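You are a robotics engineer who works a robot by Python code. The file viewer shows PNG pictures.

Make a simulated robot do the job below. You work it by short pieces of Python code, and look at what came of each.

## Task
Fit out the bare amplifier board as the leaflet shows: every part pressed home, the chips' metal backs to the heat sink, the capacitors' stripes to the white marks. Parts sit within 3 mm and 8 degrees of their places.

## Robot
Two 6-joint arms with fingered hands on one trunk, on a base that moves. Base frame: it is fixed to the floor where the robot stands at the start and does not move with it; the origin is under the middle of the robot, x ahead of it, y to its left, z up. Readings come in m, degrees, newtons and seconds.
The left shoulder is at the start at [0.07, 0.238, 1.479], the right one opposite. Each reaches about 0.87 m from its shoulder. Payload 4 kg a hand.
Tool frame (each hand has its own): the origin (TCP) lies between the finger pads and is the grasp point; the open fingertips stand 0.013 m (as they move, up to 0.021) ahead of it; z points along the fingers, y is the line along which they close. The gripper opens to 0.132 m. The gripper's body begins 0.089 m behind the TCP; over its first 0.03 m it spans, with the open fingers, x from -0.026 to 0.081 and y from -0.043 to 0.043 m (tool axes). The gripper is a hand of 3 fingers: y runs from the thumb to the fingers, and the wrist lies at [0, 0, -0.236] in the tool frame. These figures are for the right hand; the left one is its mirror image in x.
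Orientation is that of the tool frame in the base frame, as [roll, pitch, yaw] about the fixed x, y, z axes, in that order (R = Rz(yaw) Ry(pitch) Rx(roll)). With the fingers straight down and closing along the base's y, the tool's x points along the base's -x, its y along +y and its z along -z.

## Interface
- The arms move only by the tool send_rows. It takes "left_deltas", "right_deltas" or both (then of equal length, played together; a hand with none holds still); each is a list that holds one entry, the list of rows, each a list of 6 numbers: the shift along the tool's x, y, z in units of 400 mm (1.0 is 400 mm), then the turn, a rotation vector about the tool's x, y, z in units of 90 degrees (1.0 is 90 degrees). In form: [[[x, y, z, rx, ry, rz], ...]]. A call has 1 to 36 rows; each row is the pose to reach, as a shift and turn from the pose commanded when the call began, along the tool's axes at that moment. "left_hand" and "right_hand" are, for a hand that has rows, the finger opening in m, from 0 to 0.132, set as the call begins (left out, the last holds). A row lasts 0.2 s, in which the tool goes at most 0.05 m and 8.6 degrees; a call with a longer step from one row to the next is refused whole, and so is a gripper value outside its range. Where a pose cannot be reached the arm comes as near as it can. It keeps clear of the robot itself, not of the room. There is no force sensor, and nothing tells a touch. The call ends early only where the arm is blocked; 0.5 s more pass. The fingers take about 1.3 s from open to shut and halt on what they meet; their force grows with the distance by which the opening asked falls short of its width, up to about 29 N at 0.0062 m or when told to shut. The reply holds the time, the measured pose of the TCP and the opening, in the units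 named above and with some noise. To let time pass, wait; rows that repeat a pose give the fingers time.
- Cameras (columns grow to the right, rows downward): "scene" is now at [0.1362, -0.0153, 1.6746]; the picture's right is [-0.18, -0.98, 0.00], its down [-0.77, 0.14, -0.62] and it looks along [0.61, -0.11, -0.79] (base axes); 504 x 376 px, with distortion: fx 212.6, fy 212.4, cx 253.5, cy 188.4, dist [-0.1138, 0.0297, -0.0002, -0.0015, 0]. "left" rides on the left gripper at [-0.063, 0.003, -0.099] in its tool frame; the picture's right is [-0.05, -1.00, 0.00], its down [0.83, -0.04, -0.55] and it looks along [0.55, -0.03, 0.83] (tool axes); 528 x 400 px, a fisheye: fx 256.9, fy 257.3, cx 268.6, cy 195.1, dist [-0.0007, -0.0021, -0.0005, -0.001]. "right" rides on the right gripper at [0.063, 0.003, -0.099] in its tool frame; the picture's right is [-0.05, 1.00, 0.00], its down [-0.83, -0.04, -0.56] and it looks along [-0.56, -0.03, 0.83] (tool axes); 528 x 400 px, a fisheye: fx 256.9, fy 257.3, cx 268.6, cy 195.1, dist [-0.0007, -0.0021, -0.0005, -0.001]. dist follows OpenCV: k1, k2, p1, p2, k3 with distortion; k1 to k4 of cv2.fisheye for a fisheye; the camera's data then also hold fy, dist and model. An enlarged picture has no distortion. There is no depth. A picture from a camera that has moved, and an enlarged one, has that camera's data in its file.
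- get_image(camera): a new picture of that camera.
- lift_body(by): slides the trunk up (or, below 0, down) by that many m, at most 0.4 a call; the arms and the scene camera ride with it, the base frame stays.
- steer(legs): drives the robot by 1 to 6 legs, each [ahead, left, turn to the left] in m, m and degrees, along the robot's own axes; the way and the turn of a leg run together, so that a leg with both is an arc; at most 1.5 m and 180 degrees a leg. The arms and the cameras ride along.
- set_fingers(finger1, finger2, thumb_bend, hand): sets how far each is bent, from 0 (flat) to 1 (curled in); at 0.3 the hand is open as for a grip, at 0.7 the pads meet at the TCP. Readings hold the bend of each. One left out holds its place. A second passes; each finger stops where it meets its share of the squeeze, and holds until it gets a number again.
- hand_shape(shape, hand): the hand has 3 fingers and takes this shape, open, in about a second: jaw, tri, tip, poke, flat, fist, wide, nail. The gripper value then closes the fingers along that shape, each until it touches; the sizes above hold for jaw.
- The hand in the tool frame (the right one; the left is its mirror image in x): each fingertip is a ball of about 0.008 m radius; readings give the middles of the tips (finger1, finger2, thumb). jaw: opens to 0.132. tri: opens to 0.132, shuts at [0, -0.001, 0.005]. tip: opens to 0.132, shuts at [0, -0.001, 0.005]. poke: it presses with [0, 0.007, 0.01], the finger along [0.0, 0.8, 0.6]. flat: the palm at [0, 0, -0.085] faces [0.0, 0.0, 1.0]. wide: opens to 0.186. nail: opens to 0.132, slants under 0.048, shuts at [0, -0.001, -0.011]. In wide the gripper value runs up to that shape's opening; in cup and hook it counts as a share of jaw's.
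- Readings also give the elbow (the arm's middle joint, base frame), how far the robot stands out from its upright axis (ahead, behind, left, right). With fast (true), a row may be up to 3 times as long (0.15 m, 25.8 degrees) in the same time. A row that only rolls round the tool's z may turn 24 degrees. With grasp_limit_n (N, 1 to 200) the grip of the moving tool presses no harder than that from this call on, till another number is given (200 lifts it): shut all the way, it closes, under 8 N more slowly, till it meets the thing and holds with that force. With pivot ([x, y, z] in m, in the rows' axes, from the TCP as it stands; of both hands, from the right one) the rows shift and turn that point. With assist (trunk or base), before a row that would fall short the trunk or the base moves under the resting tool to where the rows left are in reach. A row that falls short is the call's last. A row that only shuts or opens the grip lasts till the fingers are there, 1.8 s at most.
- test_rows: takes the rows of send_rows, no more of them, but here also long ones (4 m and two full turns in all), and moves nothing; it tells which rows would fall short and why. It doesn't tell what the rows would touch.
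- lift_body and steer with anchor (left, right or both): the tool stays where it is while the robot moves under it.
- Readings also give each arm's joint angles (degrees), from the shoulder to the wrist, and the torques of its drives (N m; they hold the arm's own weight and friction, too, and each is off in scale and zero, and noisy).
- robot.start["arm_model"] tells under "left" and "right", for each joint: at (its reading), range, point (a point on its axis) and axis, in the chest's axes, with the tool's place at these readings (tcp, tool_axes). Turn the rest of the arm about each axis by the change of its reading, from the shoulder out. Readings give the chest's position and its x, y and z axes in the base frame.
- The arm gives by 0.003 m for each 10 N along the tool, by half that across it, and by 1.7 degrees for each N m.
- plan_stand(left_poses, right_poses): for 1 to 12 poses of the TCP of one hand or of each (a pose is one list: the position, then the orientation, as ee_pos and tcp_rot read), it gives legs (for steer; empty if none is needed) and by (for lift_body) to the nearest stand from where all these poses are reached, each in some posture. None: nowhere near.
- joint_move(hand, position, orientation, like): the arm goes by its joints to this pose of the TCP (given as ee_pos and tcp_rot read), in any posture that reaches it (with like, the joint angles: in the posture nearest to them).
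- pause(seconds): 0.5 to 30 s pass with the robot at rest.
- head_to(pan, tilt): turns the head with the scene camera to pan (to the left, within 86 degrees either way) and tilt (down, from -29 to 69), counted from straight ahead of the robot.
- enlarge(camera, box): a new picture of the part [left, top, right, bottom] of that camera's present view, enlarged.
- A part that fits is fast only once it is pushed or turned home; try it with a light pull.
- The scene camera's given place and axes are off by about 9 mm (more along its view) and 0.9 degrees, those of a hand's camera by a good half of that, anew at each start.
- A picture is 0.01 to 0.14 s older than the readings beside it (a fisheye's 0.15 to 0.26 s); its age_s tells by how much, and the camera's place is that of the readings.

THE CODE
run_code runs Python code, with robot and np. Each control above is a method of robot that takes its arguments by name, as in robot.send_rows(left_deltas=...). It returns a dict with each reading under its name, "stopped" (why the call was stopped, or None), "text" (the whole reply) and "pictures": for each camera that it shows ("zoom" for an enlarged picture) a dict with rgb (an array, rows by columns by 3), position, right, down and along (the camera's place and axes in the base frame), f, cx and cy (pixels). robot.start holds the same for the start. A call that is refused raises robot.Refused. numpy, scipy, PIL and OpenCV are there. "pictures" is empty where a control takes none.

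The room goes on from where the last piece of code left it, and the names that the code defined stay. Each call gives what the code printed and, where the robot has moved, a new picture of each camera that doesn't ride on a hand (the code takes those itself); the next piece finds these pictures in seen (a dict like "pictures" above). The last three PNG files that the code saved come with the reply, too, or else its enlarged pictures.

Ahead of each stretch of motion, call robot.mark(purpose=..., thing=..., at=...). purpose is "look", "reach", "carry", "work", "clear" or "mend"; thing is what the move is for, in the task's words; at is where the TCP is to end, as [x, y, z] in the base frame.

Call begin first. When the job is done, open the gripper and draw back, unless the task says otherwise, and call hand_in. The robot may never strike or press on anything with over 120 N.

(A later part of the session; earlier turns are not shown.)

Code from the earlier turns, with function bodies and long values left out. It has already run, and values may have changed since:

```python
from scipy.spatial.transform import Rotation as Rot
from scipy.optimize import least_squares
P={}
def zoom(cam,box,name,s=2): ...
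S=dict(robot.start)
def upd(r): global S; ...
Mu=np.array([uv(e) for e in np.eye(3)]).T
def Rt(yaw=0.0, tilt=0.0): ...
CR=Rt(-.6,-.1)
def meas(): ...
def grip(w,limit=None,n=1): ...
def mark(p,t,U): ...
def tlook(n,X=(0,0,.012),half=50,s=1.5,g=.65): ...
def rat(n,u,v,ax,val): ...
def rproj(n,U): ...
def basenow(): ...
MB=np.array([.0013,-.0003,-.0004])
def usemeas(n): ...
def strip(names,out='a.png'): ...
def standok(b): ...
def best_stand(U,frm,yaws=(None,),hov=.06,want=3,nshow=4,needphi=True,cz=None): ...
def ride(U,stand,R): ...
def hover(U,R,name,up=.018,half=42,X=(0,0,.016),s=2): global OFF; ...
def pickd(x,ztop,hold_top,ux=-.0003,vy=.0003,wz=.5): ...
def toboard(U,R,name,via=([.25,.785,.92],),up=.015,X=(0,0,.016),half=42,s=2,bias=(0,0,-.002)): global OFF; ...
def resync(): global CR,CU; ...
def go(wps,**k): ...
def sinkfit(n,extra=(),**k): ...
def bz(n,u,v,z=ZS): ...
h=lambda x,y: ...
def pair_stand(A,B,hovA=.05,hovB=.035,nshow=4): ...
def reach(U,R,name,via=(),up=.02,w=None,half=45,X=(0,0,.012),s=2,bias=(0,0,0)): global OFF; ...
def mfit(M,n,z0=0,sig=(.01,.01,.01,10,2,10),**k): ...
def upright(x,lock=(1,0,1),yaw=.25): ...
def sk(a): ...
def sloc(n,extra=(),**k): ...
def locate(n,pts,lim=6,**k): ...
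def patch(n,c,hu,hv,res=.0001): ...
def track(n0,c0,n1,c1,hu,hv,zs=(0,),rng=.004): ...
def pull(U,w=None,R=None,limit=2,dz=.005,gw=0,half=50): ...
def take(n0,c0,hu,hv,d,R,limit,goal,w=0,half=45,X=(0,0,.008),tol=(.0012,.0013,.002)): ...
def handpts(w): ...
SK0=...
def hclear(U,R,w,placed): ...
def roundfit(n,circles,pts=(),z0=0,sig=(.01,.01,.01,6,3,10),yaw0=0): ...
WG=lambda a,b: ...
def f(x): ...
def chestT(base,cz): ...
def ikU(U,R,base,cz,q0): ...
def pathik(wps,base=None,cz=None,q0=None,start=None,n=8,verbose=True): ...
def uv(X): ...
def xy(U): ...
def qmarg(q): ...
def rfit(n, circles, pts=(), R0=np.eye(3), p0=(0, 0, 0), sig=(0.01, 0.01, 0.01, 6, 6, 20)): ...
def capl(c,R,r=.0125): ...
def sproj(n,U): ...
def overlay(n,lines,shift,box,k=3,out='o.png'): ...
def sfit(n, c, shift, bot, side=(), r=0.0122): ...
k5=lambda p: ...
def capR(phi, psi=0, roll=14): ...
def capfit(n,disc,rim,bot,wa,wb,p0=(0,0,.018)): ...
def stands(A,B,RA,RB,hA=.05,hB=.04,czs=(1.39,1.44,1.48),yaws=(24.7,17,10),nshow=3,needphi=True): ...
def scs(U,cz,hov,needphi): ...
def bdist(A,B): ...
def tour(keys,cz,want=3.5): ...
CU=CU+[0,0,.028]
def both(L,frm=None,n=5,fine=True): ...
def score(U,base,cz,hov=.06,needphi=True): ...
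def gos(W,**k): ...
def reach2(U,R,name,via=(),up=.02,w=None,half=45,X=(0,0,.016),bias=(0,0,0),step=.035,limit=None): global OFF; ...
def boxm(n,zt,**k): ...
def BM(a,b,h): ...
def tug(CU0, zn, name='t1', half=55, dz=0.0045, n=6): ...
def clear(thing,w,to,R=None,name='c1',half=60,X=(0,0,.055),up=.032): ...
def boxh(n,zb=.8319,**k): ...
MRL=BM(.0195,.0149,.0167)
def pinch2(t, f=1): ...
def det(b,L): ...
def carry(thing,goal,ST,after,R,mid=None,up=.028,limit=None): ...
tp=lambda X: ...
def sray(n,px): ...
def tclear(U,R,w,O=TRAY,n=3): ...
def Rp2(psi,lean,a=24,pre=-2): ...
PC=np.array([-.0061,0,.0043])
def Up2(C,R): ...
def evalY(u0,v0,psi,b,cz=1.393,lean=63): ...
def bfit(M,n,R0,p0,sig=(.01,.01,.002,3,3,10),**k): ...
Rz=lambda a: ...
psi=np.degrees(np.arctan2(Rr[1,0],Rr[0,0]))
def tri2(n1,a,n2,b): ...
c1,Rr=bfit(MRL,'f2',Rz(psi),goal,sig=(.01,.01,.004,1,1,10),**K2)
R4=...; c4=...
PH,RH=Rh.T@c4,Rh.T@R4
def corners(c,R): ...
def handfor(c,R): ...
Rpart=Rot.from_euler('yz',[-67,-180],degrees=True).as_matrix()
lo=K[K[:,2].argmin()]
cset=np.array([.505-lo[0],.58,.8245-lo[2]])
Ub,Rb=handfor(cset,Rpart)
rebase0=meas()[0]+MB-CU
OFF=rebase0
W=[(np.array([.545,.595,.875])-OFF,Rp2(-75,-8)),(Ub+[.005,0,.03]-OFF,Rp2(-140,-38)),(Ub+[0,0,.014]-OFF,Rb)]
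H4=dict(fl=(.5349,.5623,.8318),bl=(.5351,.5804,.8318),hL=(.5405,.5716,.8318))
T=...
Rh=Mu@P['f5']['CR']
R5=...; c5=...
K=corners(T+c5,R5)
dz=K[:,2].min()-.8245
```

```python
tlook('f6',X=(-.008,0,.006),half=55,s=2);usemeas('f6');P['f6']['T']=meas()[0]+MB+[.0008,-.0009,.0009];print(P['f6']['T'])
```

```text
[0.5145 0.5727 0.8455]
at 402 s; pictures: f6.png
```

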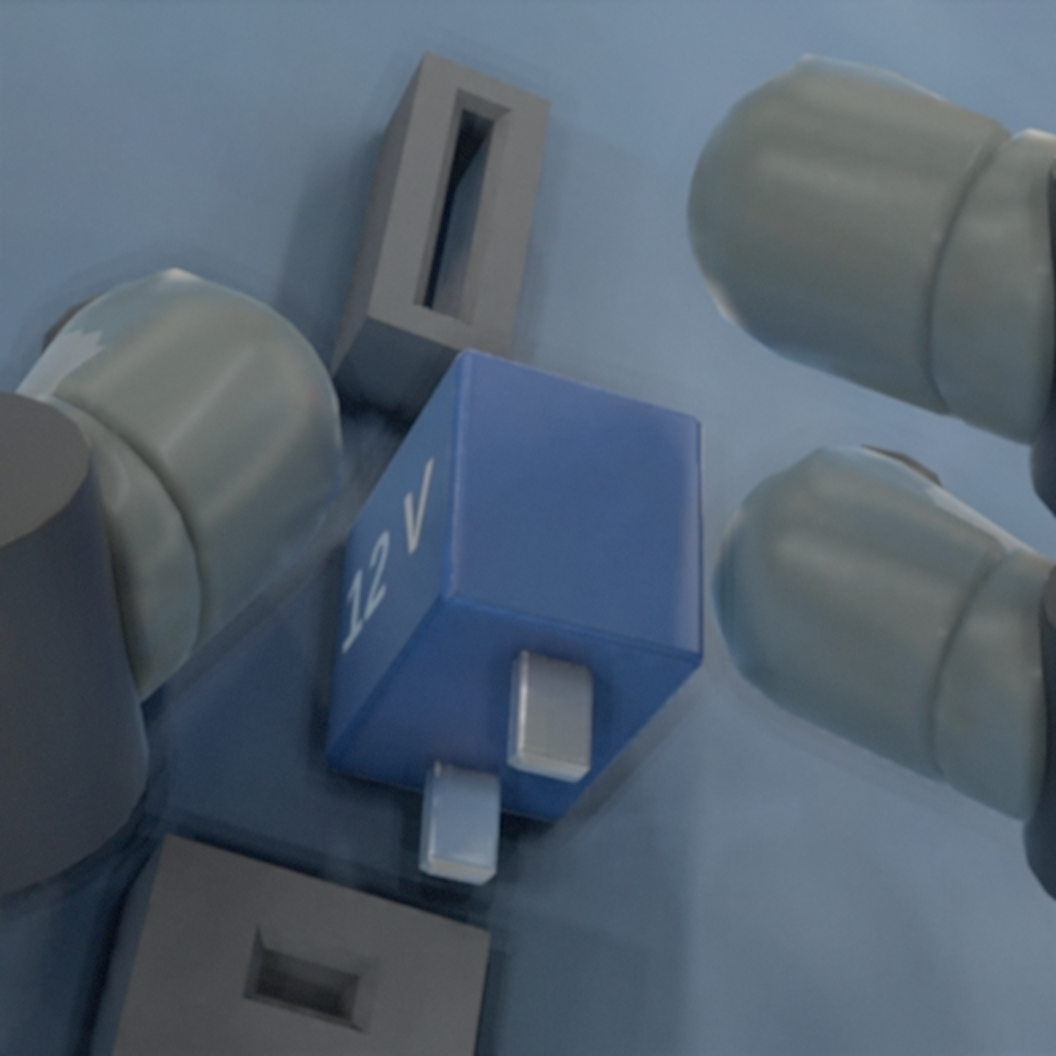

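```python
T=locate('f6',[(H4['fl'],(167,835)),(H4['bl'],(490,932)),(H4['hL'],(310,980)),((.4716,.5668,.8318),(426,51)),((.4715,.5759,.8318),(551,103))],lim=14)
R0=Rot.from_euler('yz',[-90,-180],degrees=True).as_matrix()
c6,R6=bfit(MRL,'f6',R0,np.array([.522,.58,.8343])-T,sig=(.01,.01,.001,.5,.5,10),nb=(443,597),nf=(704,662),fb=(326,763),ff=(555,823),lb=(463,349),lf=(700,418))
psi=np.degrees(np.arctan2(R6[1,2],R6[0,2]));C6=T+c6;print(C6,psi)
for px in [(548,773),(458,874)]: print('tip',R6.T@(rat('f6',*px,'v',c6[1]+.0065*R6[1,2])-c6))
Rc2=Rp2(-180+psi,12);Cp=C6+R6@[.0037,0,-.0105];Uc2=Up2(Cp,Rc2);print(Cp,tclear(Uc2,Rc2,.019,n=4))
OFF=T-CU;Rm_=Rp2(-180+psi,-30)
W=[(Up2(Cp+[0,0,.012],Rm_)-OFF,Rm_),(Uc2+[0,0,.012]-OFF,Rc2)];pathik(W,n=5)
mark('mend','relay: second quarter turn',Uc2)
gos(W,step=.04,blend=.02,hold=3)
tlook('f7',X=(-.004,0,.012),half=55,s=2);usemeas('f7');P['f7']['T']=meas()[0]+MB;print(P['f7']['T'],Uc2)
```

```text
f6 TCP in board frame [0.5156 0.5736 0.8467] minus reading [1.9 0.  2.1] minus cmd [7.9 1.4 2.2] rms 6.0
f6 pos mm [  7.45   5.1  -12.19] rot u,v,z [-0.23 -0.27  4.52] rms 1.98
[0.5231 0.5787 0.8345] 4.521143233021687
tip [0.0068 0.0001 0.0072]
tip [-0.0062  0.      0.007 ]
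[0.5126 0.5779 0.8382] h3:0.3#21 floor:1.1#21 h4:12.1#0 gB:24.7#50
 at [0.502 0.574 0.854] q [-27.  50.   0.  97.  82. -62. -25.] err 0.0 clr 0.423 elbow [0.69  0.298 1.196]
 at [0.499 0.573 0.851] q [-20.  19.   0. 114.   6. -94. -10.] err 0.0 clr 0.263 elbow [0.55  0.261 1.095]
 min [-27.  19.   0.  65.   6. -94. -61.] max [-17.  50.   0. 114. 114. -62.  -4.] maxstep 17.0 err 0.0 clr 0.263
cmd [0.4987 0.5734 0.851 ] meas-cmd mm [ 5.   1.8 -0.5] ang [-150.77   15.44   -0.15] w 0.0197 q [-19.4, 19.0, 0.0, 113.0, 6.6, -93.5, -9.9] t 406.1
[0.5049 0.5749 0.8501] [0.5065 0.5748 0.8412]
at 406 s; pictures: scene, f7.png
```

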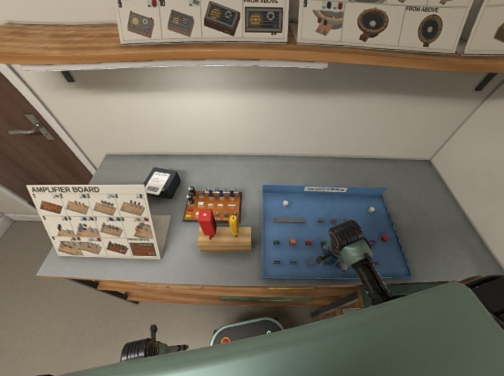

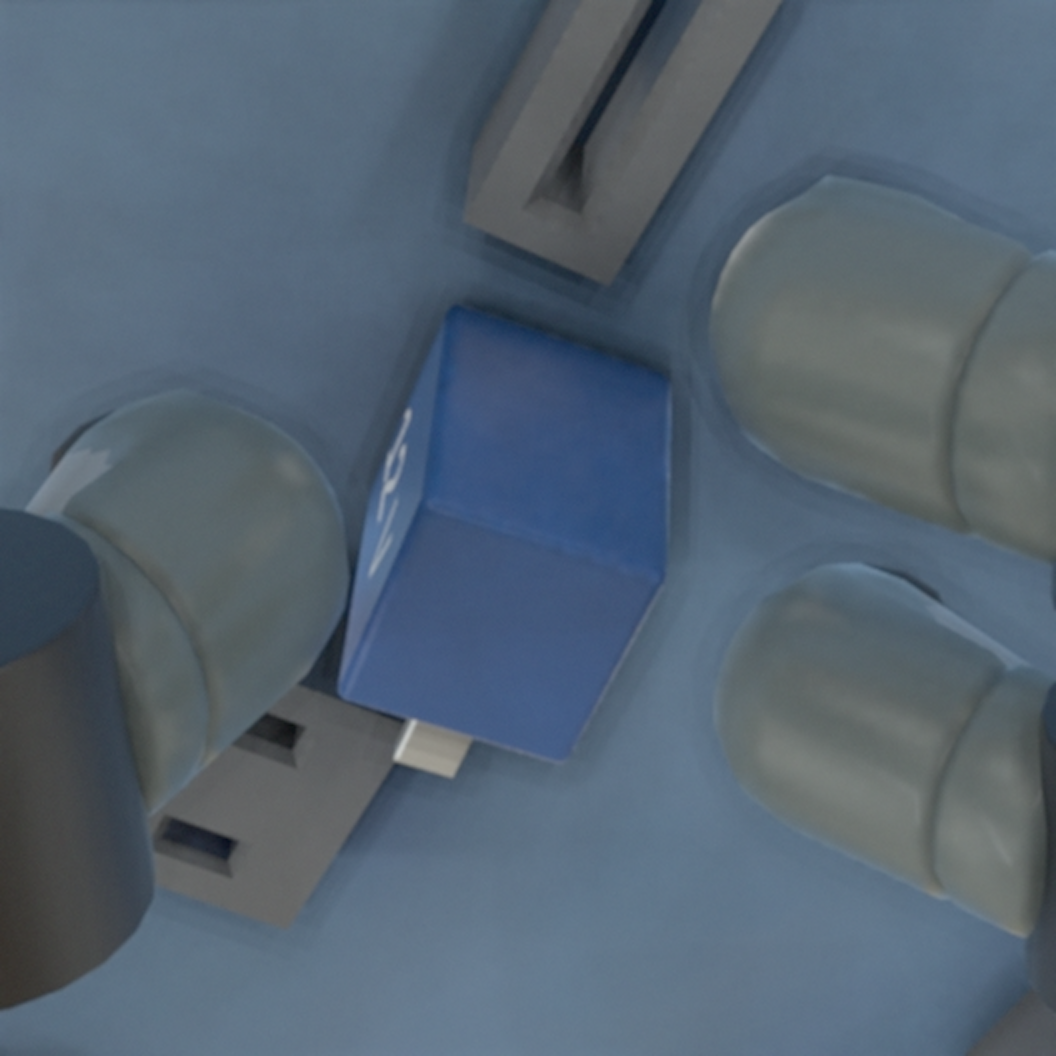

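```python
MRL.update(mb=(-.00975,.00745,-.0167),mf=(-.00975,-.00745,-.0167))
T=locate('f7',[((.5590,.5805,.8318),(289,928)),((.5536,.5716,.8318),(195,845))],lim=14)
print('h3 corners',bz('f7',463,220,.8318),bz('f7',610,286,.8318))
c7,R7=bfit(MRL,'f7',R6,C6-T,sig=(.01,.01,.001,.5,.5,10),nb=(337,695),nf=(565,763),lb=(426,506),lf=(664,581),mb=(450,306),mf=(671,376))
psi=np.degrees(np.arctan2(R7[1,2],R7[0,2]));print(T+c7,psi)
Rc2=Rp2(-180+psi,12);Cp=T+c7+R7@[.004,0,-.0103];Uc2=Up2(Cp,Rc2);d=Uc2-T;print(d,tclear(Uc2,Rc2,.019))
m0=meas()[0];gos([(CU+d*[1,1,.35],Rc2),(CU+d+[0,0,-.0008],Rc2)],step=.006,blend=.003,hold=2)
tlook('f8',X=(-.004,0,.006),half=55,s=2);usemeas('f8');P['f8']['T']=T+meas()[0]-m0;print(meas()[0]-m0,S['right_joint torques'])
```

```text
f7 TCP in board frame [0.5056 0.5764 0.8497] minus reading [ 0.6  1.5 -0.4] minus cmd [ 6.9  3.  -1.3] rms 1.8
h3 corners [0.4973 0.5677] [0.4975 0.577 ]
f7 pos mm [ 19.83   3.75 -18.2 ] rot u,v,z [-0.16  0.98  0.06] rms 1.62
[0.5254 0.5801 0.8315] 4.5815104069239565
[ 0.0036 -0.0002 -0.011 ] floor:-1.4#21 h3:1.6#21 h4:8.7#0
cmd [0.5022 0.5732 0.8392] meas-cmd mm [4.  3.9 2.8] ang [-150.84   15.29    0.3 ] w 0.0193 q [-19.5, 19.3, 0.0, 111.3, 7.0, -91.4, -9.9] t 407.9
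[ 0.0025  0.002  -0.0085] [0.03, 5.24, 0.27, 3.84, 0.04, -0.4, 0.05]
at 408 s; pictures: scene, f8.png
```

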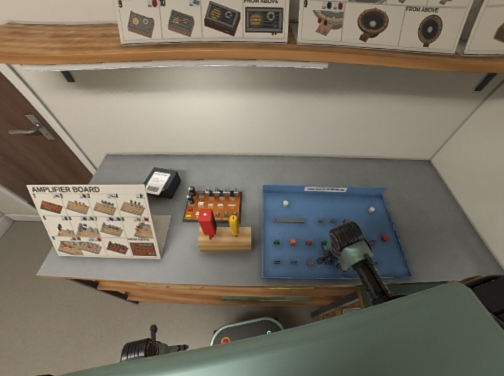

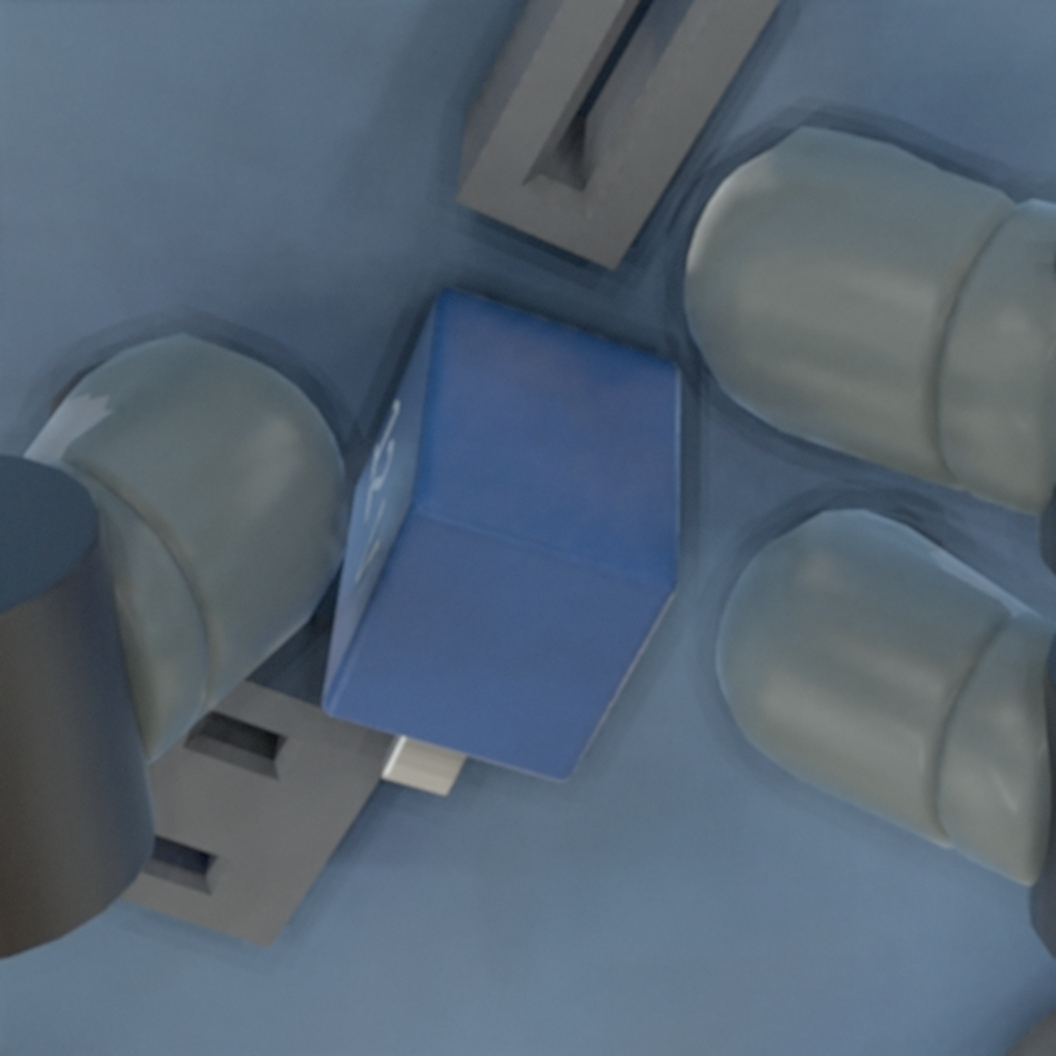

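```python
def bfit(M,n,R0,p0,sig=(.01,.01,.0004,3,3,10),ssig=.03,**k):
    Mm=np.array([M[a] for a in k],float)@np.array(R0).T;mid=Mm.mean(0);I=np.array(list(k.values()),float);x0=np.r_[p0,0,0,0,1];sg=np.r_[sig,ssig]
    f=lambda x:np.r_[((rproj(n,Rot.from_rotvec(np.radians(x[3:6])).apply(mid+(Mm-mid)*x[6])+x[:3])-I)/2.).ravel(),(x-x0)/sg]
    s=least_squares(f,x0,x_scale=[.001]*3+[1]*3+[.01]);x=s.x;print(n,'pos mm',(x[:3]*1000).round(1),'rot',x[3:6].round(1),'scale',x[6].round(3),'rms',(np.sqrt((s.fun[:-7]**2).mean())*2).round(1))
    return x[:3],Rot.from_rotvec(np.radians(x[3:6])).as_matrix()@R0
T=meas()[0]+MB;print(T)
c8,R8=bfit(MRL,'f8',R7,(.017,.002,.8343-T[2]),sig=(.01,.01,.0004,.3,.3,10),nb=(321,711),nf=(567,782),lb=(413,509),lf=(678,586),mb=(443,287),mf=(681,366))
Rh=Mu@P['f8']['CR'];print('pinch in part frame mm',(R8.T@(Rh@PC-c8)*1000).round(1));tips=np.array(S['right_fingertips'])@Rh.T;print(((tips-c8)@R8*1000).round(1))
```

```text
[0.5075 0.5769 0.8416]
f8 pos mm [15.1  2.1 -7.3] rot [ 0.2 -0.   0. ] scale 0.992 rms 1.3
pinch in part frame mm [ 4.1 -1.7 -8.9]
[[ -0.5 -10.3 -31.2]
 [  3.9 -20.5 -10.7]
 [  4.   18.2  -7.2]]
at 408 s; pictures: none, as the robot has not moved
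```

```python
def fingers(**k):
    upd(robot.set_fingers(hand='right',**k));print('tips',S['right_fingertips'],S['right_bend'],'w',S['right_gripper_width'],'t',S['clock'])
fingers(finger2=.697,thumb_bend=.671)
tlook('d2',X=(-.004,0,.006),half=55,s=1)
gos([CU+[0,0,.016]],n=4,hold=1);print(S['right_fingertips'])
tlook('f9',X=(-.004,0,.006),half=55,s=2);usemeas('f9')
```

```text
tips [[0.0113, 0.017, 0.0046], [-0.0116, 0.0094, 0.0045], [-0.0003, -0.0149, 0.0046]] [0.65, 0.69, 0.66] w 0.0184 t 409.1
cmd [0.5022 0.5732 0.8552] meas-cmd mm [ 4.9  2.8 -0.2] ang [-150.87   15.39   -0.12] w 0.0203 q [-19.6, 20.3, 0.0, 113.9, 7.8, -94.1, -9.2] t 410.3
[[0.0123, 0.0187, 0.0065], [-0.011, 0.0121, 0.0058], [0.0, -0.0147, 0.0049]]
at 410 s; pictures: scene, d2.png, f9.png
```

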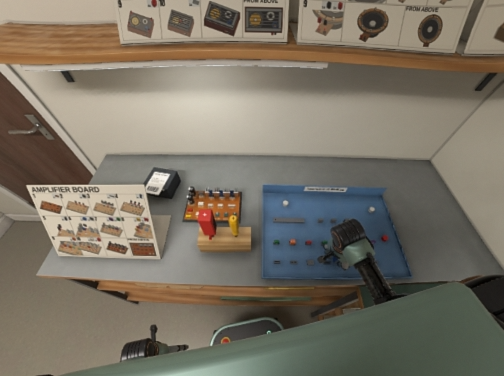

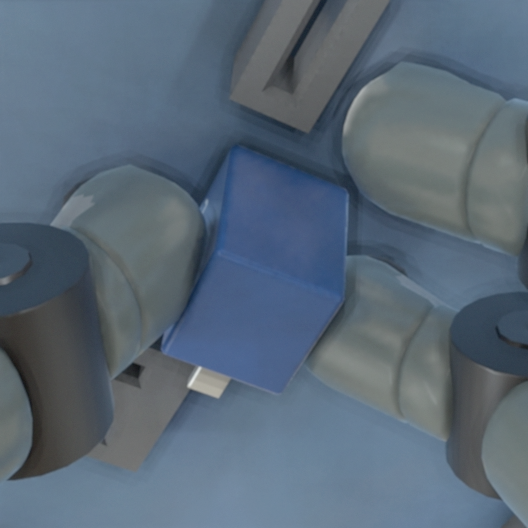

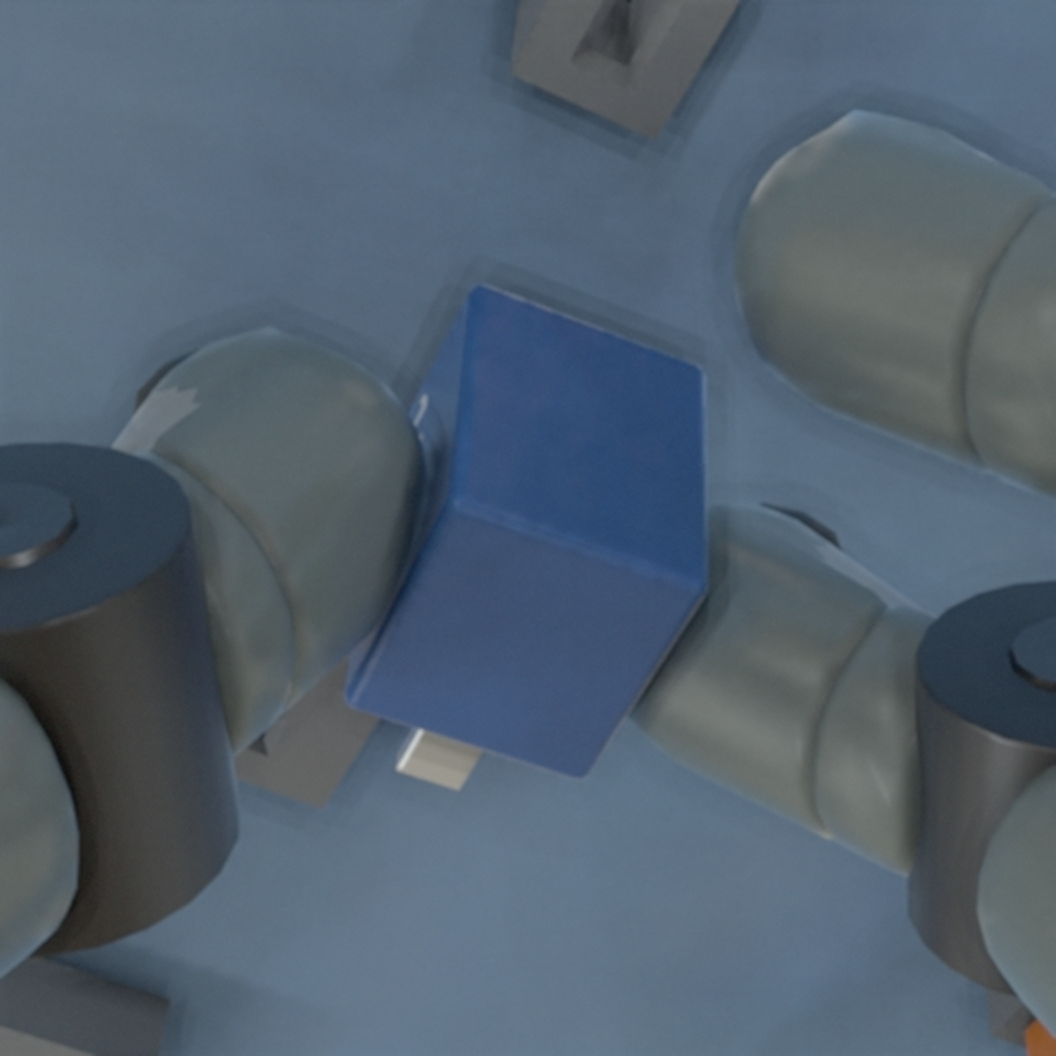

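```python
c9,R9=bfit(MRL,'f9',R8,c8,sig=(.003,.003,.0008,5,5,5),ssig=.01,nb=(344,703),nf=(583,778),lb=(456,501),lf=(707,590),mb=(473,283),mf=(706,368))
Rh=Mu@P['f9']['CR'];PH,RH=Rh.T@c9,Rh.T@R9
for rho in (12,8,4):
    Rpart=Rot.from_euler('yz',[-rho,-1],degrees=True).as_matrix()@np.diag([1.,-1,-1])
    cpl=np.array([.5470,.5716,.8318+.00975*np.sin(np.radians(rho))])-[.0035*np.sin(np.radians(rho)),0,0]
    Ud,Rd=handfor(cpl,Rpart);print(rho,Ud,'lean',np.degrees(np.arccos(-(Mu@Rd)[2,2])).round(1),tclear(Ud,Rd,.016,n=4),ikU(Ud,Rd,basenow(),1.393,[0,40,0,40,100,-95,-70])[0].round(0))
```

```text
f9 pos mm [14.7  2.9 -7.8] rot [-0.9 -0.6 -3.1] scale 0.991 rms 1.2
12 [0.5507 0.5688 0.85  ] lean 66.8 wall:2.6#13 h4:4.3#0 floor:8.4#0 h6:11.2#77 [ -9.  42.   0.  46. 117. -90. -71.]
8 [0.5521 0.5688 0.8489] lean 70.8 wall:-0.6#13 h6:2.3#77 h4:3.7#0 floor:7.5#0 [ -2.  40.   0.  34. 115. -97. -76.]
4 [0.5534 0.5688 0.8478] lean 74.8 wall:-3.0#13 floor:0.0#77 h6:0.0#75 h4:3.0#0 [  12.   38.    0.   11.  106. -105.  -86.]
at 410 s; pictures: none, as the robot has not moved
```

```python
rho=12;Rpart=Rot.from_euler('yz',[-rho,-1],degrees=True).as_matrix()@np.diag([1.,-1,-1])
cpl=np.array([.5470,.5716,.8318+.00975*np.sin(np.radians(rho))])-[.0035*np.sin(np.radians(rho)),0,0];Ud,Rd=handfor(cpl,Rpart)
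OFF=meas()[0]+MB-CU+[.0015,-.0005,.001]
W=[(np.array([.525,.572,.868])-OFF,Rp2(-180,-25)),(Ud+[0,0,.012]-OFF,Rd)];pathik(W,n=5)
mark('mend','relay: stand it in its holder',Ud)
gos(W,step=.04,blend=.02,hold=3)
tlook('g1',X=(-.006,0,.01),half=60,s=2);usemeas('g1');P['g1']['T']=meas()[0]+MB;print(P['g1']['T'],S['right_fingertips'])
zoom('scene',[322,240,362,272],'sc7',2)
```

```text
at [0.517 0.57  0.868] q [-33.  57.   0. 103.  79. -55. -14.] err 0.0 clr 0.424 elbow [0.713 0.3   1.232]
 at [0.543 0.567 0.862] q [-14.  44.   0.  53. 121. -87. -68.] err 0.0 clr 0.533 elbow [0.655 0.332 1.16 ]
 min [-34.  29.   0.  53.  23. -89. -68.] max [-14.  58.   0. 114. 121. -53.  -1.] maxstep 16.0 err 0.0 clr 0.3
cmd [0.543  0.5669 0.8616] meas-cmd mm [ 5.2  3.4 -0.7] ang [-133.09  -86.09   24.99] w 0.0202 q [-13.0, 43.5, 0.0, 52.3, 120.2, -87.5, -68.1] t 414.6
[0.5495 0.57   0.8604] [[0.0123, 0.0187, 0.0065], [-0.0117, 0.0105, 0.0053], [-0.0001, -0.0143, 0.0039]]
at 415 s; pictures: scene, g1.png, sc7.png
```

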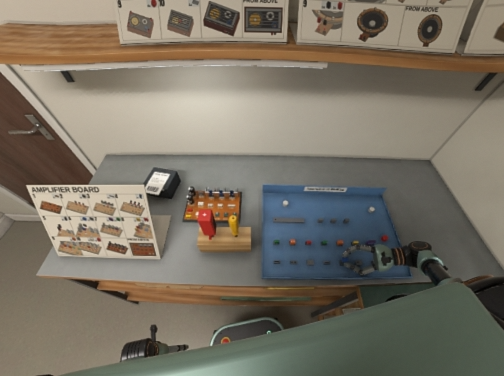

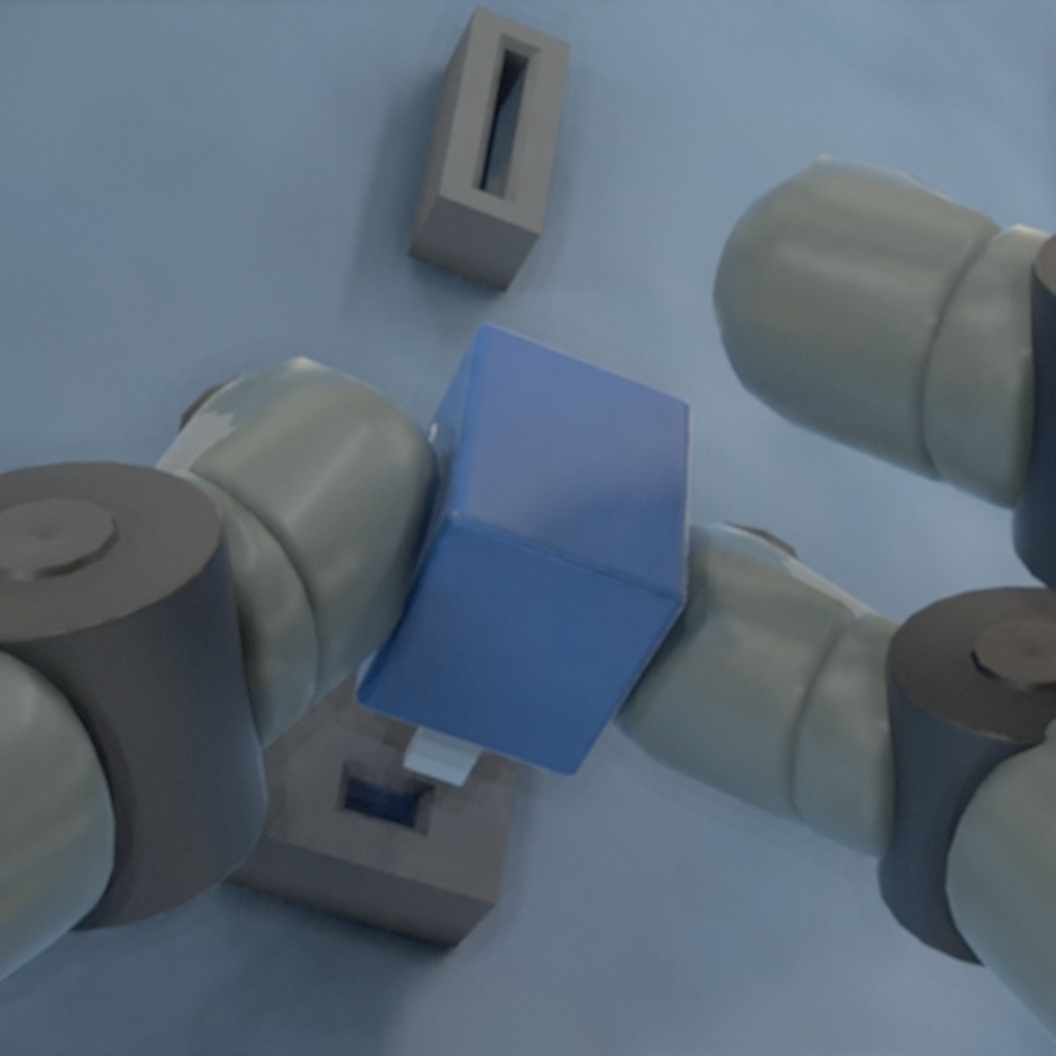

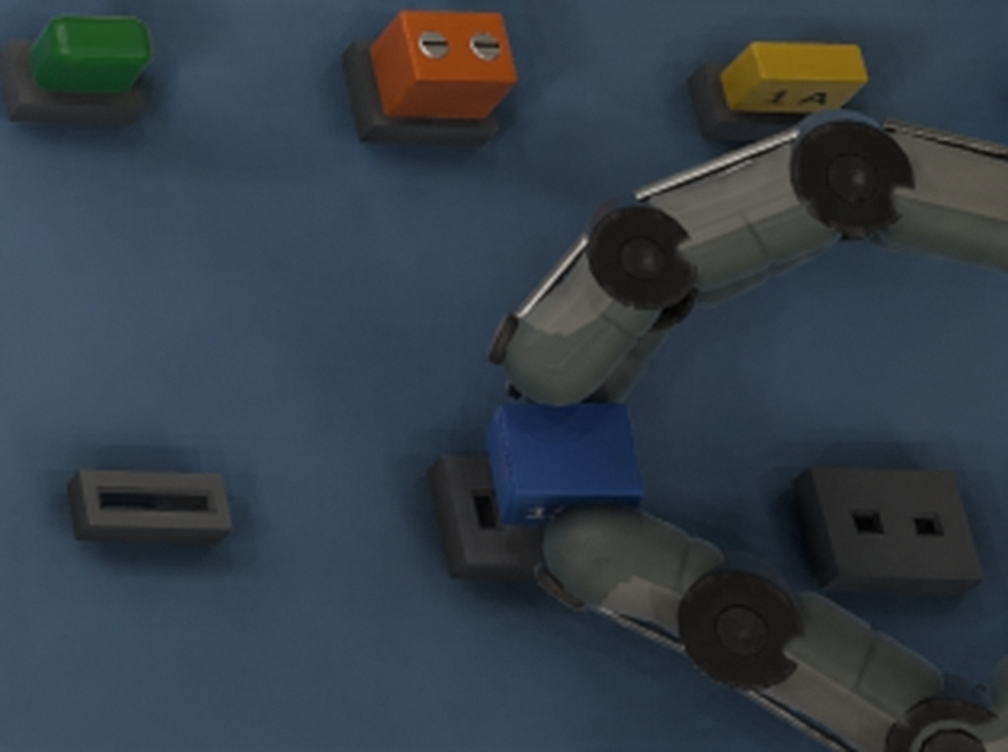

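```python
T=locate('g1',[((.5591,.5805,.8318),(496,903)),((.5536,.5716,.8318),(387,798)),((.5591,.5805,.8245),(453,946)),((.4716,.5672,.8318),(477,7)),((.4715,.5763,.8318),(570,43))],lim=14)
print('slot',[bz('g1',*p_,.8318).round(4) for p_ in [(344,761),(434,787),(427,836),(339,808)]],bz('g1',439,195,.8318),bz('g1',540,234,.8318))
MRL.update(tb=(.0073,.0022,.007),tf=(.0073,-.0022,.007))
Rh=Mu@P['g1']['CR'];c1,R1=bfit(MRL,'g1',Rh@RH,Rh@PH,sig=(.001,.002,.001,5,5,5),ssig=.01,nb=(354,703),nf=(573,777),lb=(453,515),lf=(687,602),mb=(483,321),mf=(691,405),tb=(404,767),tf=(463,785))
print(T+c1,R1.round(3));print('tips',T+c1+R1@[.00655,0,.007],T+c1+R1@[-.00655,0,.007])
```

```text
g1 TCP in board frame [0.5515 0.5692 0.8624] minus reading [ 2.  -0.8  2. ] minus cmd [8.5 2.3 0.9] rms 3.9
slot [array([0.5515, 0.568 ]), array([0.5514, 0.5747]), array([0.5554, 0.5747]), array([0.5552, 0.5682])] [0.4958 0.5674] [0.4959 0.5767]
g1 pos mm [ -4.1   3.2 -16.7] rot [ 1.1 -0.2 -2.1] scale 0.996 rms 1.7
[0.5474 0.5724 0.8457] [[ 0.976 -0.051  0.212]
 [-0.054 -0.998  0.008]
 [ 0.211 -0.019 -0.977]]
tips [0.5553 0.5721 0.8402] [0.5425 0.5728 0.8375]
at 415 s; pictures: none, as the robot has not moved
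```

```python
Rn=Mu.T@Rz(2)@Mu@CR;e=np.array([-.0019,-.0008,0]);m0=meas()[0]
gos([(CU+e+[0,0,-.003],Rn),(CU+e+[.0004,0,-.0125],Rn)],n=7,blend=.001,hold=2)
tlook('g2',X=(-.006,0,.01),half=60,s=2);usemeas('g2');print(meas()[0]-m0,S['right_fingertips'],S['right_joint torques'])
```

```text
cmd [0.5415 0.5661 0.8491] meas-cmd mm [ 3.9  3.2 -1.1] ang [-131.61  -85.9    23.41] w 0.0218 q [-8.4, 41.3, 0.0, 46.3, 115.5, -90.8, -70.7] t 416.7
[-0.0028 -0.001  -0.0129] [[0.0123, 0.0187, 0.0065], [-0.0124, 0.0098, 0.0073], [-0.0004, -0.0163, 0.0044]] [1.37, 12.31, 0.22, 2.69, 0.17, -1.06, 0.08]
at 417 s; pictures: scene, g2.png
```

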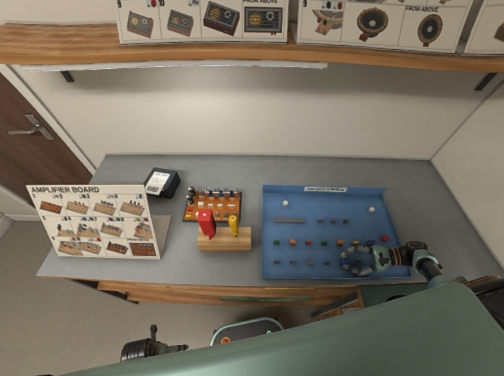

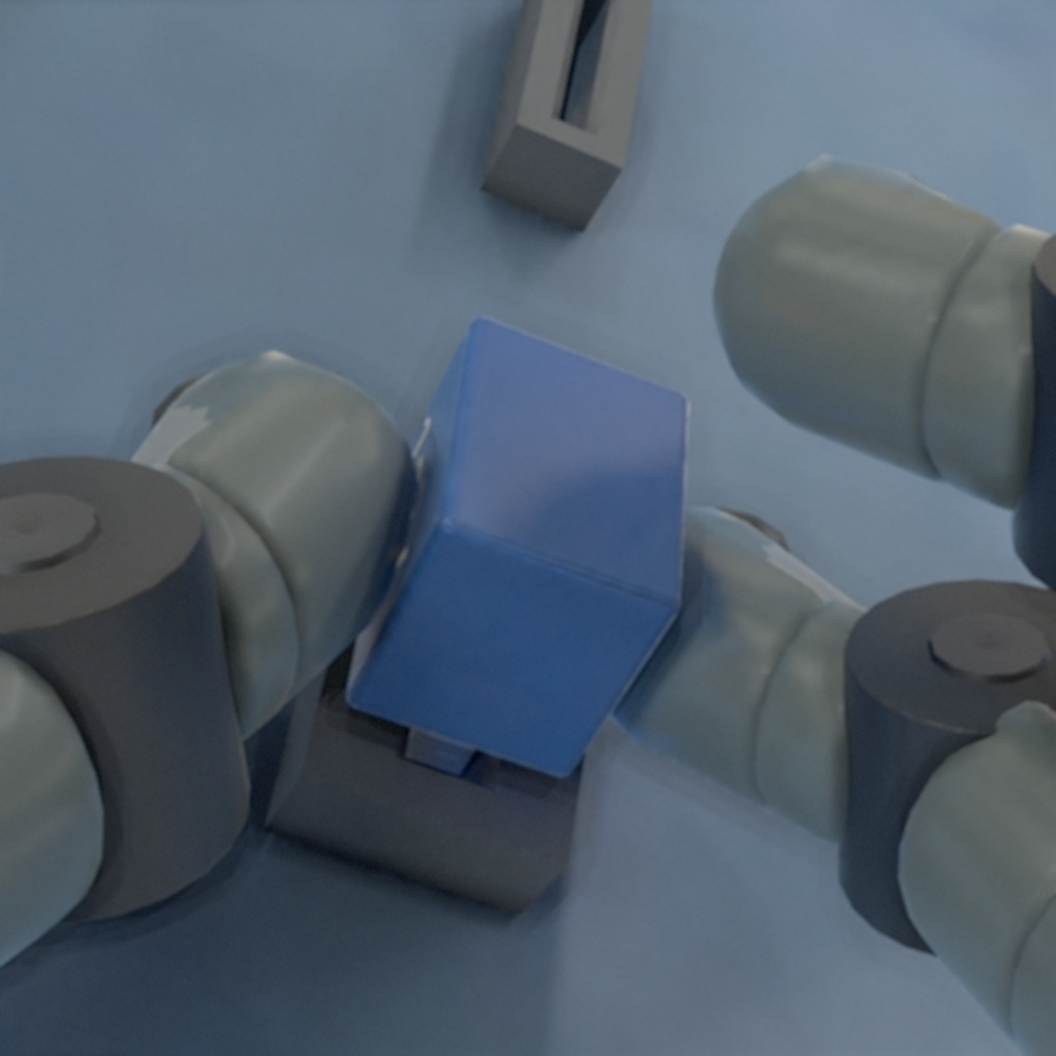

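```python
grip(.024,n=2)
tlook('g3',X=(-.006,0,.01),half=60,s=2);usemeas('g3')
```

```text
cmd [0.5415 0.5661 0.8491] meas-cmd mm [ 4.   1.9 -1.2] ang [-131.67  -86.02   23.32] w 0.0237 q [-8.5, 41.2, 0.0, 46.3, 115.5, -90.8, -70.7] t 418.1
tips [[0.0131, 0.0199, 0.0054], [-0.0115, 0.02, 0.0051], [-0.0004, -0.0209, 0.0038]] [0.62, 0.62, 0.63]
at 418 s; pictures: scene, g3.png
```

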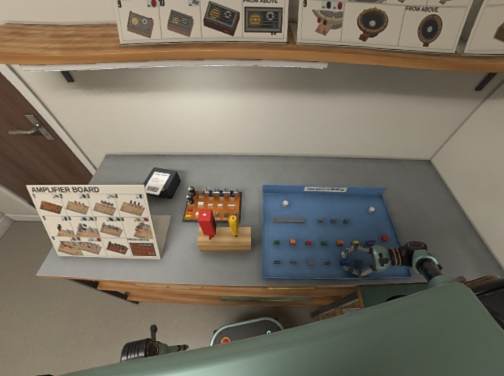

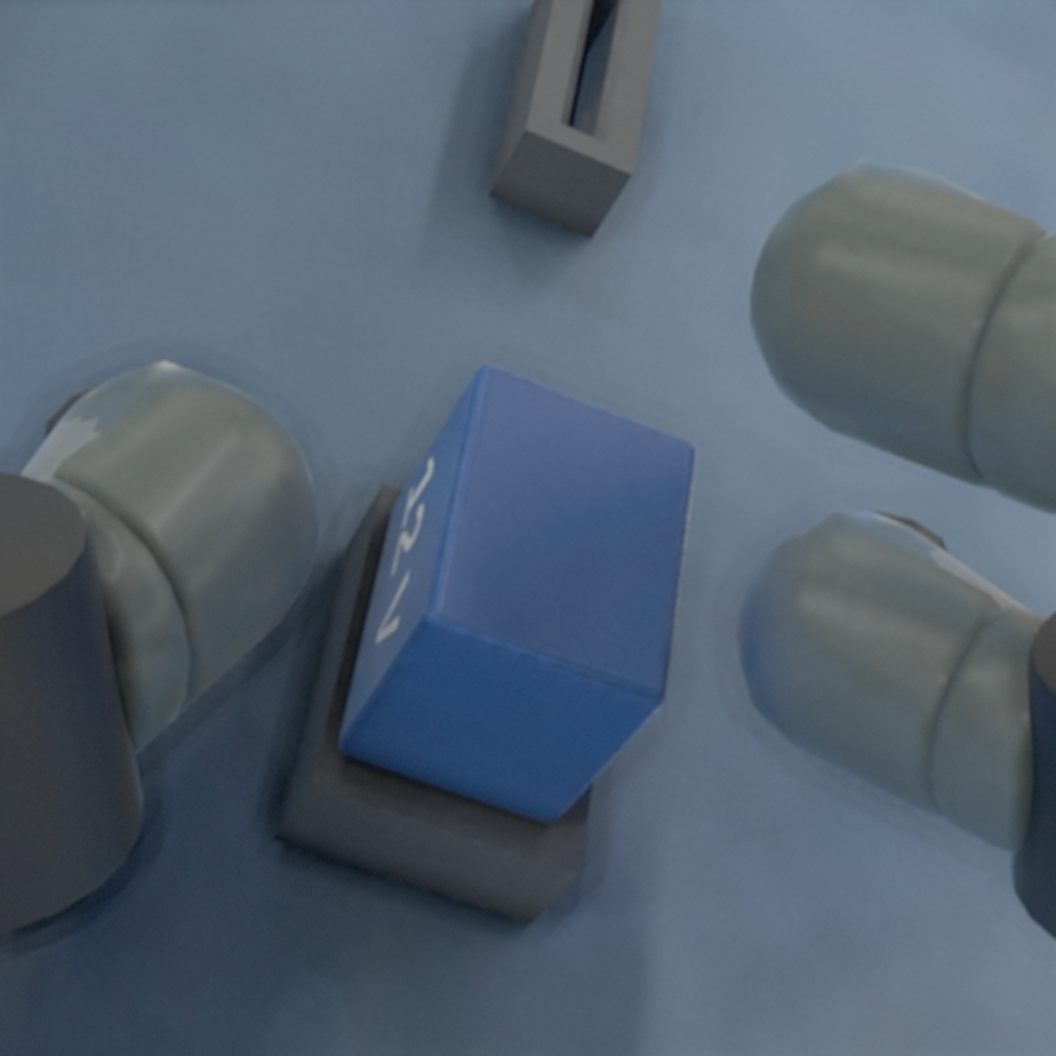

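```python
mark('reach','relay',[.547,.5716,.846])
OFF=meas()[0]+MB-CU+[.0005,0,0];Rq=Rt(-1,-1)
W=[(CU+[.003,0,.022],CR),(np.array([.548,.574,.88])-OFF,Rp2(-125,-25)),(np.array([.547,.572,.878])-OFF,Rt(-40,-1)),(np.array([.547,.5716,.866])-OFF,Rq)];pathik(W,n=5)
gos(W,step=.044,blend=.02,hold=3,grip=.028)
tlook('e1',X=(0,0,.016),half=50,s=2);usemeas('e1');P['e1']['T']=meas()[0]+MB;print(P['e1']['T'])
```

```text
at [0.545 0.566 0.871] q [-14.  45.   0.  55. 121. -88. -67.] err 0.0 clr 0.536 elbow [0.66  0.333 1.165]
 at [0.542 0.572 0.882] q [-11.  45.   0.  92.  65. -97. -66.] err 0.0 clr 0.409 elbow [0.658 0.348 1.165]
 at [0.541 0.57  0.88 ] q [ -25.   47.    0.  114.   42.  -83. -111.] err 0.0 clr 0.352 elbow [0.676 0.295 1.181]
 at [0.541 0.57  0.868] q [ -25.   44.    0.  112.   40.  -83. -152.] err 0.0 clr 0.35 elbow [0.666 0.291 1.171]
 min [ -25.   42.    0.   49.   40.  -97. -152.] max [-10.  49.   0. 114. 121. -83. -65.] maxstep 13.0 err 0.0 clr 0.35
cmd [0.5412 0.57   0.8676] meas-cmd mm [ 4.5  4.2 -0.8] ang [-0.79 -0.93  0.17] w 0.0269 q [-24.2, 44.0, 0.0, 111.6, 40.3, -82.9, -152.3] t 424.0
[0.547  0.574  0.8664]
at 424 s; pictures: scene, e1.png
```

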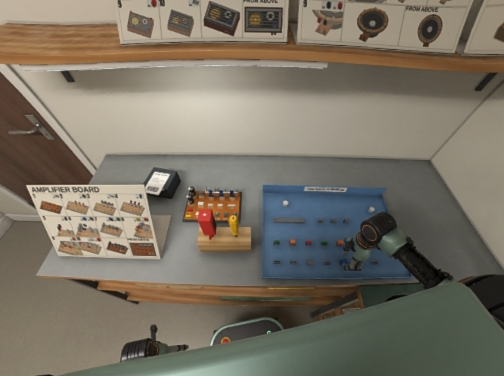

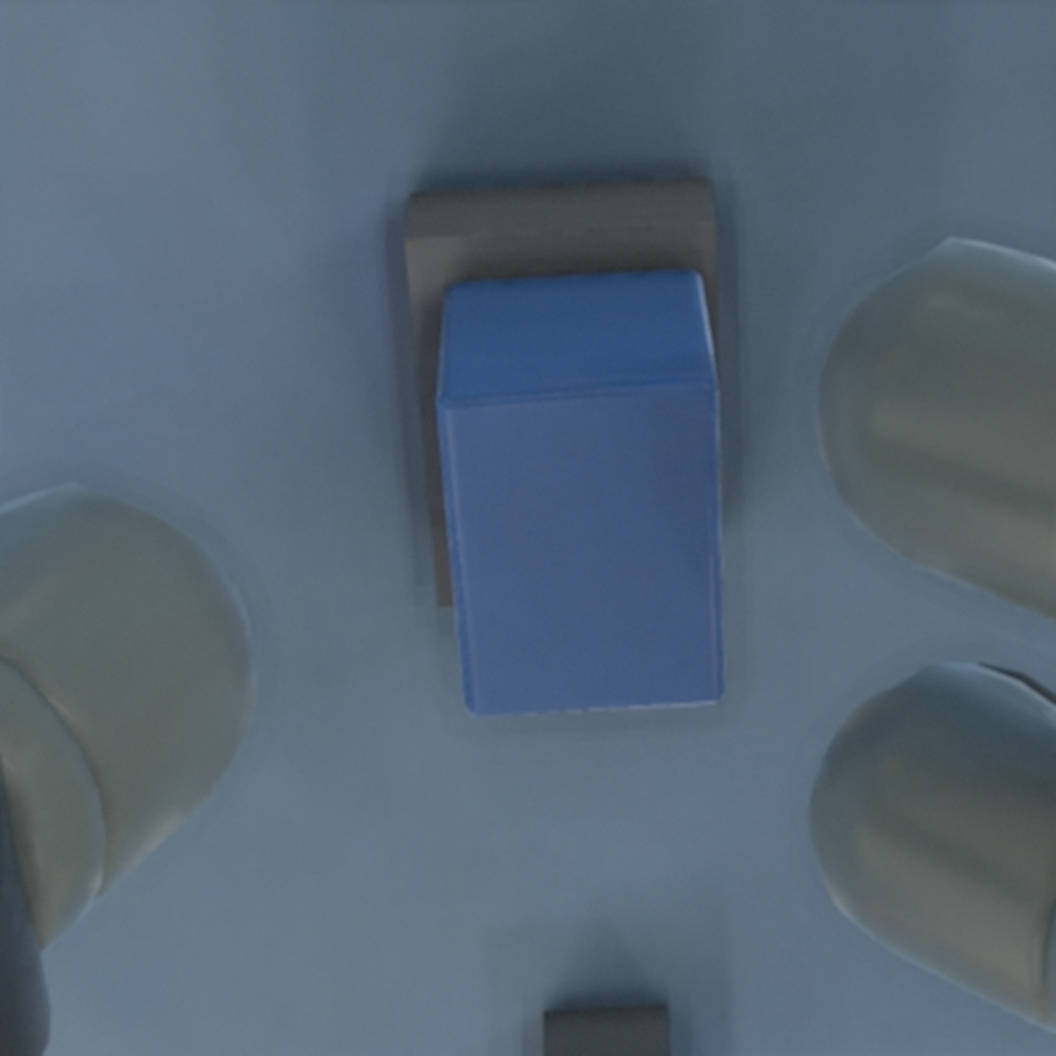

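```python
bend=lambda y:.70-(abs(y)-.008)/.165
def take2(n0,c0,hu,hv,goal,R,fing,half=50,X=(0,0,.008),tol=(.001,.0013,.002),bias=(0,0,-.001)):
    d=c0-goal+bias;m0=meas()[0];gos([(CU+d*[1,1,.4],R),(CU+d,R)],step=.007,blend=.004,hold=2,quiet=True);tlook('d2',X=X,s=1,half=half);usemeas('d2')
    c1=np.array(c0)-((meas()[0]-m0)*.7+d*.3);q,c=track(n0,np.array(c0),'d2',c1,hu,hv);e=c-np.array(goal);print('match',round(q,2),'off mm',(e*1000).round(1))
    assert q>.5 and np.abs(e).max()<.005
    if (np.abs(e)>tol).any():
        m1=meas()[0];go([CU+e*.85],n=1,hold=2,quiet=True);tlook('d2',X=X,s=1,half=half);usemeas('d2')
        q,c=track(n0,np.array(c0),'d2',c-((meas()[0]-m1)*.5+e*.42),hu,hv);print('then',round(q,2),((c-goal)*1000).round(1));assert np.abs(c-goal)[:2].max()<.002
    fingers(**fing);tlook('d3',X=X,s=1,half=half);usemeas('d3')
    gos([CU+[0,0,.018]],n=4,hold=1,quiet=True);print(S['right_fingertips']);tlook('d4',X=X,s=1,half=half);usemeas('d4');strip(['d2','d3','d4']);return c
MRU=BM(.0195,.0149,.0167)
c0,zt=boxh('e1',nb=(435,403),nf=(719,386),fb=(467,717),ff=(725,701),lb=(446,284),lf=(701,269))
take2('e1',c0,.0108,.0085,np.array([0,.0002,.0022]),CR,dict(finger1=.677,finger2=.677,thumb_bend=.672))
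```

```text
e1 z 0.849 centre [0.5453 0.5708 0.849 ] rel mm [ -1.7  -3.2 -17.4] size 19.3 14.9 yaw -0.3
  low lb [0.5549 0.5781 0.8318]
  low lf [0.5549 0.5632 0.8321]
match 0.53 off mm [0.8 0.7 0.9]
tips [[0.0121, 0.0129, 0.0049], [-0.0127, 0.0133, 0.0044], [0.0002, -0.0145, 0.005]] [0.67, 0.67, 0.67] w 0.0148 t 427.0
[[0.0121, 0.0129, 0.0049], [-0.0127, 0.0133, 0.0044], [0.0, -0.0138, 0.0051]]
at 428 s; pictures: scene, a.png
```

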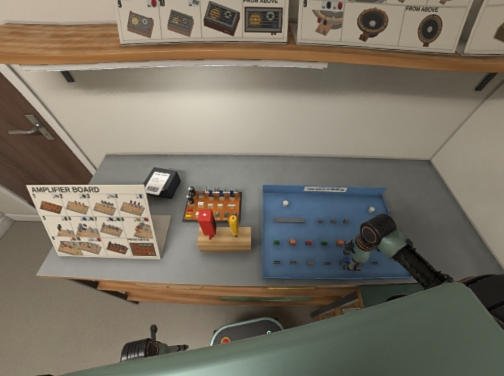

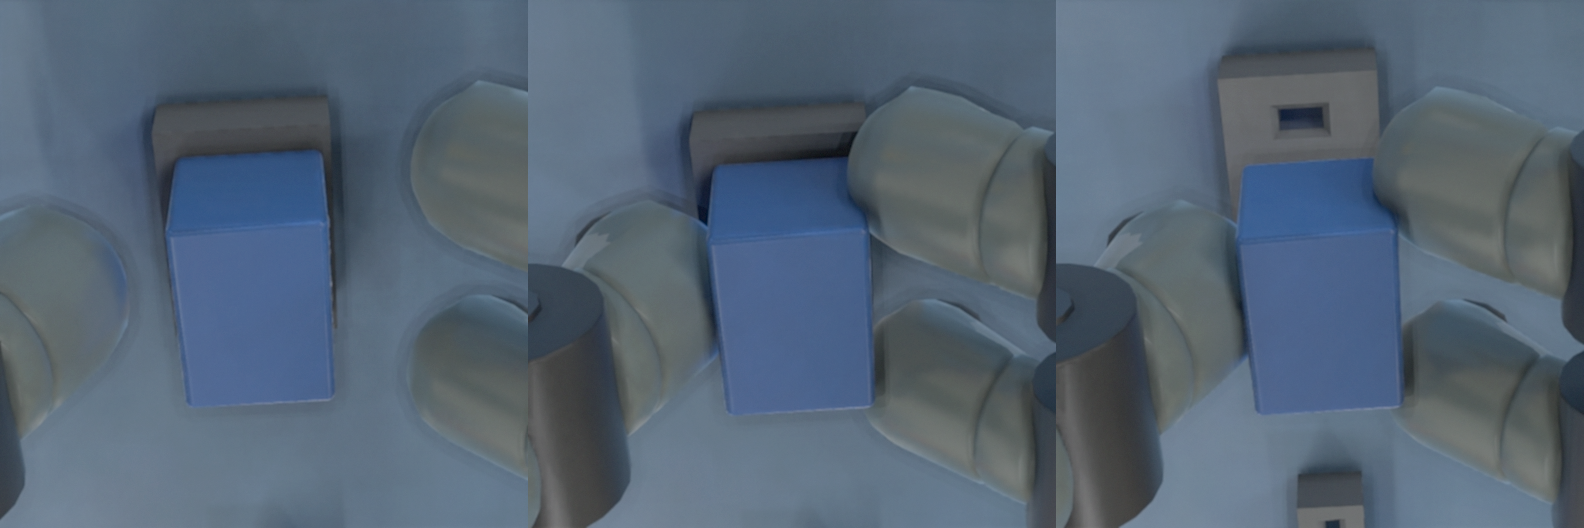

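```python
def held(n0='d4',half=50,X=(0,0,.008)):
    tlook('d5',X=X,s=1,half=half);print(S['right_fingertips'])
mark('carry','relay to its socket',[*SK0['RL'],.858])
ST=(.078,.18,26);Ur,Rr=ride((.03,.805,.925),ST,Rt(0,-1))
W=[(CU+[0,0,.014],CR),(np.array([.48,.69,.915]),Rr),(Ur,Rr)];print(Ur);gos(W,blend=.04,hold=0,step=.04);held()
```

```text
[0.3209 0.8125 0.925 ]
cmd [0.3209 0.8125 0.925 ] meas-cmd mm [ 3.5  0.  -0.4] ang [-13.85  -1.07   0.2 ] w 0.0148 q [32.9, -0.5, 0.0, 66.5, 0.2, -100.2, -154.0] t 431.4
[[0.0121, 0.0129, 0.0049], [-0.0127, 0.0133, 0.0044], [0.0, -0.0138, 0.0051]]
at 431 s; pictures: scene, d5.png
```

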